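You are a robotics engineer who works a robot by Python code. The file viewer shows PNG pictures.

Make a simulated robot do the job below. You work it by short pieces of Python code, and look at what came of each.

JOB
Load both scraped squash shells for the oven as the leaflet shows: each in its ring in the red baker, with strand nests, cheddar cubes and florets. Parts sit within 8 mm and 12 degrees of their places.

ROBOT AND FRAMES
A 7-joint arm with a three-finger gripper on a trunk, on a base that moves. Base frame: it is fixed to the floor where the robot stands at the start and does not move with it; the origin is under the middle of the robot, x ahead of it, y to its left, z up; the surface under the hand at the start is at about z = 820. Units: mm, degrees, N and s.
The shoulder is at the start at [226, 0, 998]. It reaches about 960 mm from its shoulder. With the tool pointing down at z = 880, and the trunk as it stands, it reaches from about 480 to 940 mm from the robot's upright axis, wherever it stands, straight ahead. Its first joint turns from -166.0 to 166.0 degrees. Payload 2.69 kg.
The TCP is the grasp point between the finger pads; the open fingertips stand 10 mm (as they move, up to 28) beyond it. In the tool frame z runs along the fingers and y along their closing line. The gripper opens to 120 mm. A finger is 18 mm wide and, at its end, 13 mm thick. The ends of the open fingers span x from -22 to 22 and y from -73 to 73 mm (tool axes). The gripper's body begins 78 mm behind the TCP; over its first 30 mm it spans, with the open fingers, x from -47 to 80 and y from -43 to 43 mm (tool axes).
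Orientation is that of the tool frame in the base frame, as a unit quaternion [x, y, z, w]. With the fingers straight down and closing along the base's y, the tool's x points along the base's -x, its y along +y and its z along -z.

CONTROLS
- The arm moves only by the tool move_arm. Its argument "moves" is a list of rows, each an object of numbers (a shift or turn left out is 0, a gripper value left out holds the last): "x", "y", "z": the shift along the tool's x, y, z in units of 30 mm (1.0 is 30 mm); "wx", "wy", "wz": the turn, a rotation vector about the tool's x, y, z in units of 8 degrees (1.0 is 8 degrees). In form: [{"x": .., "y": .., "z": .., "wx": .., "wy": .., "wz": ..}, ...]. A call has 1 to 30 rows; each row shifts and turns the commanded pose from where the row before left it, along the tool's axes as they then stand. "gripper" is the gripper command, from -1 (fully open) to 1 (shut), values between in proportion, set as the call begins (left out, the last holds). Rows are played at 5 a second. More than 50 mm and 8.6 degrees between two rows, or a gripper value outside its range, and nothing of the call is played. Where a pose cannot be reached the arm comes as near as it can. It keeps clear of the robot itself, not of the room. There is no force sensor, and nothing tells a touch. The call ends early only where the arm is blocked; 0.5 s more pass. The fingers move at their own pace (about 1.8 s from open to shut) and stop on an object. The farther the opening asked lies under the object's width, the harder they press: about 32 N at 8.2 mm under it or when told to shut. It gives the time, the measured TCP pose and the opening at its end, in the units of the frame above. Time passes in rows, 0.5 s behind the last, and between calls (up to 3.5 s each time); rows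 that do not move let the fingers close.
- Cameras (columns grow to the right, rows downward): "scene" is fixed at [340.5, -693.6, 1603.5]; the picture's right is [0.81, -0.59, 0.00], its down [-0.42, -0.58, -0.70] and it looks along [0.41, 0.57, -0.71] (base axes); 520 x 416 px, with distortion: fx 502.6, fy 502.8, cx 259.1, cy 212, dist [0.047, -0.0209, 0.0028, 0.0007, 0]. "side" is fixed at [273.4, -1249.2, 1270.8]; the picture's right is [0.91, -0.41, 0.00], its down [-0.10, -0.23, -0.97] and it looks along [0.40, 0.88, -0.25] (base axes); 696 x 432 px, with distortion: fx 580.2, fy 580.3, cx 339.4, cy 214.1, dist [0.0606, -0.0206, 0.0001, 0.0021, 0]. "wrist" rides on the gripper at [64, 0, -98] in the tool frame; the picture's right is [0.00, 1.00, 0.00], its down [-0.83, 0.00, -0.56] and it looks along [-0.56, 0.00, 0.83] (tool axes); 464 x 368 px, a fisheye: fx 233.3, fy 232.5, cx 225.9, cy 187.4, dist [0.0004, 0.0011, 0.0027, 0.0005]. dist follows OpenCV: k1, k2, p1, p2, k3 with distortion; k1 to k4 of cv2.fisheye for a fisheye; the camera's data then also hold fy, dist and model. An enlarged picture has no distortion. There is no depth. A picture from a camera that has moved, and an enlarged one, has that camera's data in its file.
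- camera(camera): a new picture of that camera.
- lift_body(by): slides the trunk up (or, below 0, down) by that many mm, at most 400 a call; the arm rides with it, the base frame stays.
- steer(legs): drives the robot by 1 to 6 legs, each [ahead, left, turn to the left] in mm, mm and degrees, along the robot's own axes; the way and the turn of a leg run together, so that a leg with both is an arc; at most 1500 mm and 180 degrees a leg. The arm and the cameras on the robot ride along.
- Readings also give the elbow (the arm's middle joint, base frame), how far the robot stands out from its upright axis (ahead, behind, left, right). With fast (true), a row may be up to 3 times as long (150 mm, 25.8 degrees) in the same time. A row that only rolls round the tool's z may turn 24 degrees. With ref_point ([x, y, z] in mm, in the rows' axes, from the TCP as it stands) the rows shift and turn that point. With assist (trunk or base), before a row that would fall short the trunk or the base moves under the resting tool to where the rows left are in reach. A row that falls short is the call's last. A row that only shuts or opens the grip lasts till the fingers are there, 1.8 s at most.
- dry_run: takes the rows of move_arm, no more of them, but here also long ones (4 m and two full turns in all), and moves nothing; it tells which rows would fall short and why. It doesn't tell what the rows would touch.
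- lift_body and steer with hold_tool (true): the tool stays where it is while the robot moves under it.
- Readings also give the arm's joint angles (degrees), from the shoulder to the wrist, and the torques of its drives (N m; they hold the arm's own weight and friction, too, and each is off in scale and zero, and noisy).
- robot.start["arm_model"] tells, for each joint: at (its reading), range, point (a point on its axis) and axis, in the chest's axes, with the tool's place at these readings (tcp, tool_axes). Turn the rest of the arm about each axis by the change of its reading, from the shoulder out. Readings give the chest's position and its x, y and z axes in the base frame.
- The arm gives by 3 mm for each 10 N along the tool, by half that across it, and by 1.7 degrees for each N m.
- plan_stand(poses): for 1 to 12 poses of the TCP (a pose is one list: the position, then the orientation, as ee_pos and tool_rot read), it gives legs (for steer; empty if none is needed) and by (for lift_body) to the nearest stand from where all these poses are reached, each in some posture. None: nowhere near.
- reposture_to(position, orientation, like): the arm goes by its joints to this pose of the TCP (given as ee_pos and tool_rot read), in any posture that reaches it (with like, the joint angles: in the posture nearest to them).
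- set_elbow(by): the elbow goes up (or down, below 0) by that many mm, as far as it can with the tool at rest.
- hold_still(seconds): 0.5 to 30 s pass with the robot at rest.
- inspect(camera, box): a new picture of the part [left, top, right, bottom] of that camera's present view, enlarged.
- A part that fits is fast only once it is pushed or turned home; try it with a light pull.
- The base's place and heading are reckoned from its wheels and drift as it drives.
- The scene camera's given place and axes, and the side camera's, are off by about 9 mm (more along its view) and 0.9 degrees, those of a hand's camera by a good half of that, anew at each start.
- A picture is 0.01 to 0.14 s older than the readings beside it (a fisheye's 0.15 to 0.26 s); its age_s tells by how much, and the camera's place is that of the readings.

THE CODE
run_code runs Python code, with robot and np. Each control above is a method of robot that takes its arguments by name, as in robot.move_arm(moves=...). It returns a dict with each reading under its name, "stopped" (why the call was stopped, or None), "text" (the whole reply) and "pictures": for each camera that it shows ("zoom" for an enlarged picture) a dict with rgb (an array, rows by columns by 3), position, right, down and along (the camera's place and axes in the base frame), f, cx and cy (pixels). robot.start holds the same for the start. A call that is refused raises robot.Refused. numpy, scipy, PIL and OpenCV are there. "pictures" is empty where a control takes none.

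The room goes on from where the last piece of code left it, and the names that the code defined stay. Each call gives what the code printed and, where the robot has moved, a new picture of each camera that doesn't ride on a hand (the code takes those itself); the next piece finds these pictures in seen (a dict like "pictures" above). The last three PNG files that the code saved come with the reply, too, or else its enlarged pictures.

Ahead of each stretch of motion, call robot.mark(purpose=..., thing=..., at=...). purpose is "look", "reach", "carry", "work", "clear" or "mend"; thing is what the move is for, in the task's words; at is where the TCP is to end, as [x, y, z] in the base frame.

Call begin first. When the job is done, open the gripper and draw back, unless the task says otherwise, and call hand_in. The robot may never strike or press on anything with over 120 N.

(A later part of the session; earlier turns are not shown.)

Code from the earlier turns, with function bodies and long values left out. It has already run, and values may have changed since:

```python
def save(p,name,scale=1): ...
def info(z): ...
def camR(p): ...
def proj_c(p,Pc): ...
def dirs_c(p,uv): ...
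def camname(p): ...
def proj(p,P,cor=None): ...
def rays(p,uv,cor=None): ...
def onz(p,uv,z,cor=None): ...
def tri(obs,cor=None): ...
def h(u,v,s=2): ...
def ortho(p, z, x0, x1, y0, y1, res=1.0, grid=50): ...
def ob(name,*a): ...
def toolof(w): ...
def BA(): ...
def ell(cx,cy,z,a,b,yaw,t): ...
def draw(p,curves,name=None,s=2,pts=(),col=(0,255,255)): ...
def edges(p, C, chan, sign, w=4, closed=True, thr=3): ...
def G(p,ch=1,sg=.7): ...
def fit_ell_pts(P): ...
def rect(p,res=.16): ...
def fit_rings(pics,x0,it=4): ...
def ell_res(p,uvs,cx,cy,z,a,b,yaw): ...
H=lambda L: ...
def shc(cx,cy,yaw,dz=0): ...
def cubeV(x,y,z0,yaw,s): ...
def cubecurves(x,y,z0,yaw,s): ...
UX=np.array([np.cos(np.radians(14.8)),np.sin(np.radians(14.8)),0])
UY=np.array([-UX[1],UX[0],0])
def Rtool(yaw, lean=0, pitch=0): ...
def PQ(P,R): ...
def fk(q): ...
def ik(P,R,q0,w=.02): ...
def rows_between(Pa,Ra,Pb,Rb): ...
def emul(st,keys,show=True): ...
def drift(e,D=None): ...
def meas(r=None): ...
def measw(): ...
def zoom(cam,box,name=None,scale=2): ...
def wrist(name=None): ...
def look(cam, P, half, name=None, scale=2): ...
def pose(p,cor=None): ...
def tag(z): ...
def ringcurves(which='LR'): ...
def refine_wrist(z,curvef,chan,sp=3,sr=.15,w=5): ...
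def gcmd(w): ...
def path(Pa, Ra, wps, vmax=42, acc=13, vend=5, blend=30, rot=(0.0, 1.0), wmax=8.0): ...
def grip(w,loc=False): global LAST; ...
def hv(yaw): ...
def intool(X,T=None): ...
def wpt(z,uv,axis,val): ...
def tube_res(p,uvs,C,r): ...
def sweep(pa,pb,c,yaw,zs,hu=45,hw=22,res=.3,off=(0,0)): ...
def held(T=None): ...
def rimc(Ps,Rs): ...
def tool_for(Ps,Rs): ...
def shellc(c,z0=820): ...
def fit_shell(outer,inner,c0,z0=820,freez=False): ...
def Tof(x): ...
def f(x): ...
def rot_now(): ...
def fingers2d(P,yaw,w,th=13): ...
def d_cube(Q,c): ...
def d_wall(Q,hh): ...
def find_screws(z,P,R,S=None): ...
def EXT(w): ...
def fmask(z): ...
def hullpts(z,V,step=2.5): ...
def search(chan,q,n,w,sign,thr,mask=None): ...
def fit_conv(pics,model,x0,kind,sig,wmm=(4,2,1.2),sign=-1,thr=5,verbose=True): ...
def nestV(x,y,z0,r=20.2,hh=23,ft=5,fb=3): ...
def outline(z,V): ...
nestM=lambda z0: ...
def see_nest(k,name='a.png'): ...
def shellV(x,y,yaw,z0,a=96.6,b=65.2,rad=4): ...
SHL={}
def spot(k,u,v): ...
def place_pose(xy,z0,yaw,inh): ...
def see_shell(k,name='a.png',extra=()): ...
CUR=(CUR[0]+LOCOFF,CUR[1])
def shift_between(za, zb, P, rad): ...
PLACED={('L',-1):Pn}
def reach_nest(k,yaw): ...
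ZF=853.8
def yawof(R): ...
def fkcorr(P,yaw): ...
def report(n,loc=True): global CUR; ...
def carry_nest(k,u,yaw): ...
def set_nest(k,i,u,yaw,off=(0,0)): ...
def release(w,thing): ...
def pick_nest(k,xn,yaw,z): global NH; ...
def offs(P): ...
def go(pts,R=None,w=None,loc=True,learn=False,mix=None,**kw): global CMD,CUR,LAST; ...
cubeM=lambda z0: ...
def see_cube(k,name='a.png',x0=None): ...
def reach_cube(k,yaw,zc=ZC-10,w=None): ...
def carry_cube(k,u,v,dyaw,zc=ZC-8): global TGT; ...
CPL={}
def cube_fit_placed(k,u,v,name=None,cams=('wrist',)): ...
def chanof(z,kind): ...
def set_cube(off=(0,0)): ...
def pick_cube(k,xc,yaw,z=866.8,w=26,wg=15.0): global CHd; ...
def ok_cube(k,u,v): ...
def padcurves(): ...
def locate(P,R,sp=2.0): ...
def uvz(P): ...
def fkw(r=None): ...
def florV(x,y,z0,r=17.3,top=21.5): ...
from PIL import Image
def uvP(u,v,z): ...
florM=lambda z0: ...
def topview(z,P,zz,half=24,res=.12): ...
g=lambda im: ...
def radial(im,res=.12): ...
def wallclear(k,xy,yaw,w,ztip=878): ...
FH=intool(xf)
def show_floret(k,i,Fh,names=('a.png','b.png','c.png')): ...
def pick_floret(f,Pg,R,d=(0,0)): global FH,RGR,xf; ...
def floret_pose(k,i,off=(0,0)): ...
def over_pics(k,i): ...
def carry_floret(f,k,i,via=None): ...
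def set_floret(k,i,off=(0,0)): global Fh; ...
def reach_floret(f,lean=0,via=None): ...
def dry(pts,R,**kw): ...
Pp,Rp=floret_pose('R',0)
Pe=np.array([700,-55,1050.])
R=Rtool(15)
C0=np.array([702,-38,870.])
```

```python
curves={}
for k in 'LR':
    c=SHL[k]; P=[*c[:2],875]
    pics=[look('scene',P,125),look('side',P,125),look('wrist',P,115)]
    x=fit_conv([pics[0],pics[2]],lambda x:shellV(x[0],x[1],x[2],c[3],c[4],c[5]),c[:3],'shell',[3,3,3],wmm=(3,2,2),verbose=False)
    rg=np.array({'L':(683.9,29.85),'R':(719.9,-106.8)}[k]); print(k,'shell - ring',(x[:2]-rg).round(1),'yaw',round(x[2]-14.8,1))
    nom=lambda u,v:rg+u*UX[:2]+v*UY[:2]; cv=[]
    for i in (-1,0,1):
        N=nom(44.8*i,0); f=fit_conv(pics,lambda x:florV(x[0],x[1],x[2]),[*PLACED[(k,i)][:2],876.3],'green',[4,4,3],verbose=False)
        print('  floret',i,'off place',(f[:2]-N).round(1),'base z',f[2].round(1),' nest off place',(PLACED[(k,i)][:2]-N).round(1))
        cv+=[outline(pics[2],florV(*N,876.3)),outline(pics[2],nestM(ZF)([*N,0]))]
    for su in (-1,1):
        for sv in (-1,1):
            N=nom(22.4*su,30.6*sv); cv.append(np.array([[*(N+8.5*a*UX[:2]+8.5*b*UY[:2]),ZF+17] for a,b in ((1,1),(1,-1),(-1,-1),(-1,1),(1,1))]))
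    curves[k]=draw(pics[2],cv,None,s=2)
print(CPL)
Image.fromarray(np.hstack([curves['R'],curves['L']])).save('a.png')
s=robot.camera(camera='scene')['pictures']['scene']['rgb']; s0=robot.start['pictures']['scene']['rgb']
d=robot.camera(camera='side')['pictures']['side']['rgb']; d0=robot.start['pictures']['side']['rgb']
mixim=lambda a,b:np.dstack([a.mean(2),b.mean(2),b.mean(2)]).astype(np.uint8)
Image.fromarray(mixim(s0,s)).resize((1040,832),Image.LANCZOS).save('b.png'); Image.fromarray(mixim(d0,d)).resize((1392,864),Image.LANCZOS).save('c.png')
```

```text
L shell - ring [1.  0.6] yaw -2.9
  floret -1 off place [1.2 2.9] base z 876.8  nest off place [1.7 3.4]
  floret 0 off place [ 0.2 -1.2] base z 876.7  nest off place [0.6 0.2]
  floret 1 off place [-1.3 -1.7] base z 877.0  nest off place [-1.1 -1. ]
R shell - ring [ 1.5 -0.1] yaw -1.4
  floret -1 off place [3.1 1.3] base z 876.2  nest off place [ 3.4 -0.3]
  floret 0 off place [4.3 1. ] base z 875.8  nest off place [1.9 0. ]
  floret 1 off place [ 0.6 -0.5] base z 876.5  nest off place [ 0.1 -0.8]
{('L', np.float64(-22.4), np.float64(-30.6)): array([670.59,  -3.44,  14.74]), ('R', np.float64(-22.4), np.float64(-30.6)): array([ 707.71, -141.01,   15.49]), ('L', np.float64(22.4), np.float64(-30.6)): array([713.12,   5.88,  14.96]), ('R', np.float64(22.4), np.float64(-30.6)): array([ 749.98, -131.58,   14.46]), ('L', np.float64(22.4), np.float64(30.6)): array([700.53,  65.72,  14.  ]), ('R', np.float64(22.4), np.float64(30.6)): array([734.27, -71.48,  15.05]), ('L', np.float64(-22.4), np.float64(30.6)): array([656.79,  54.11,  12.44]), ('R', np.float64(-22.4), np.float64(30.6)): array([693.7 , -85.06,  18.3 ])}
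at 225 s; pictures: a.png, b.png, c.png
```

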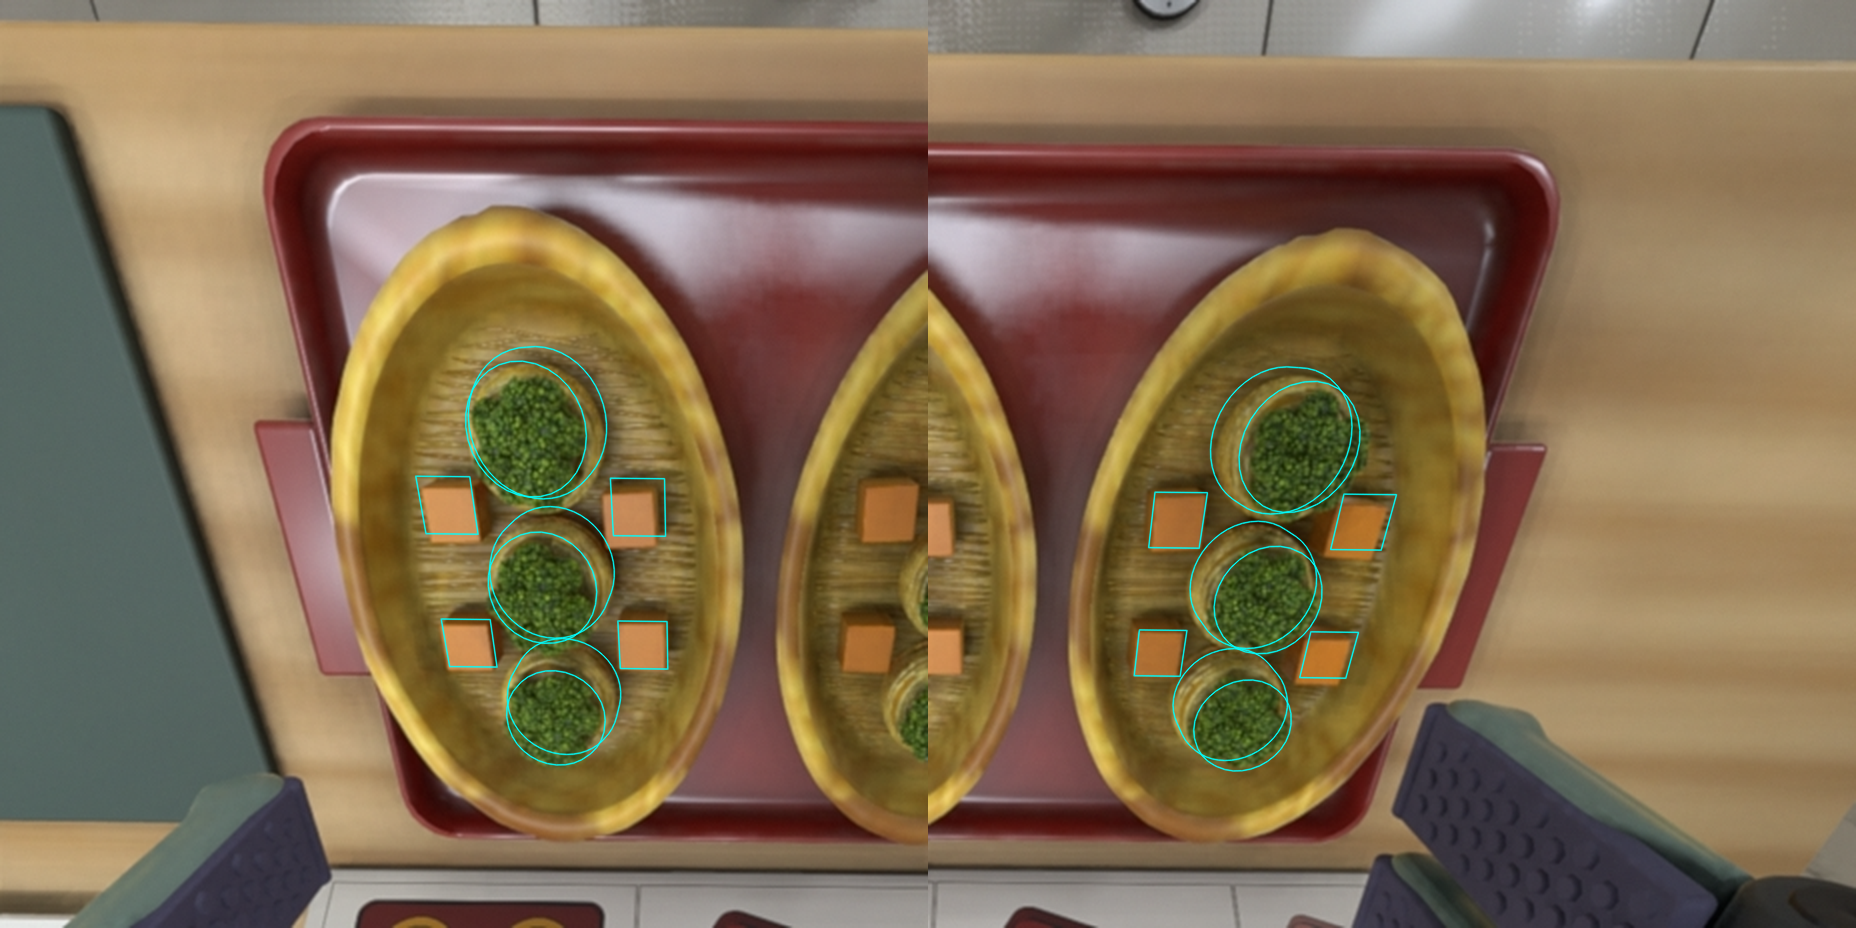

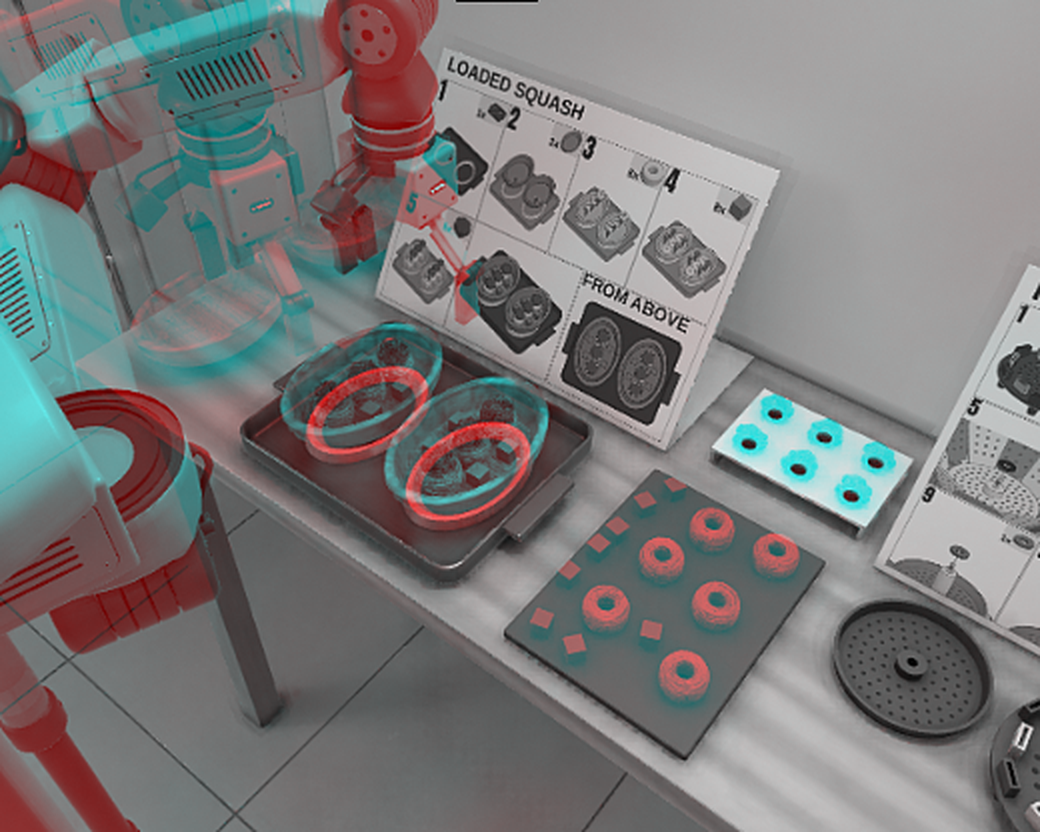

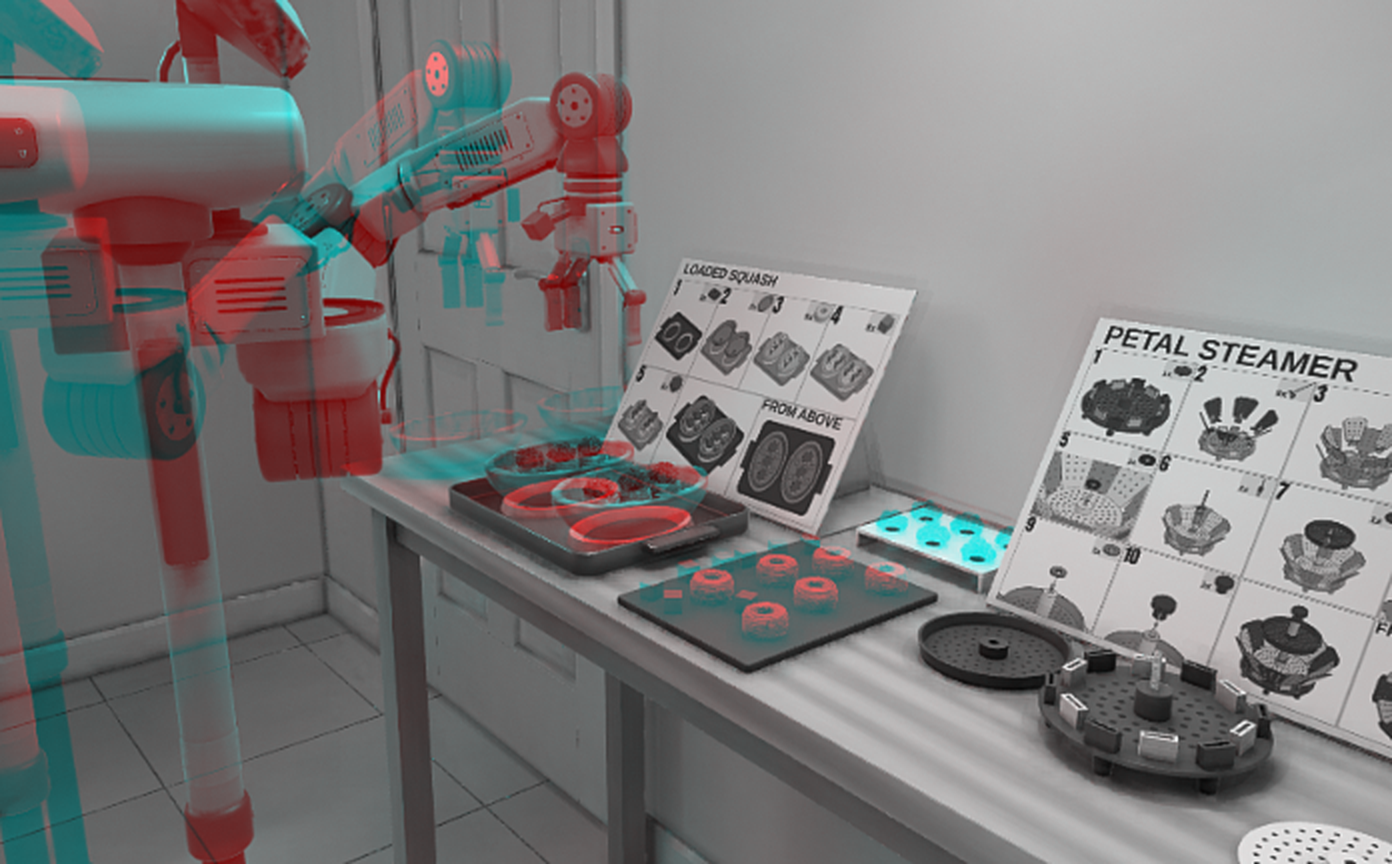

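Request:
hand_in()

```text
Handed in.
```

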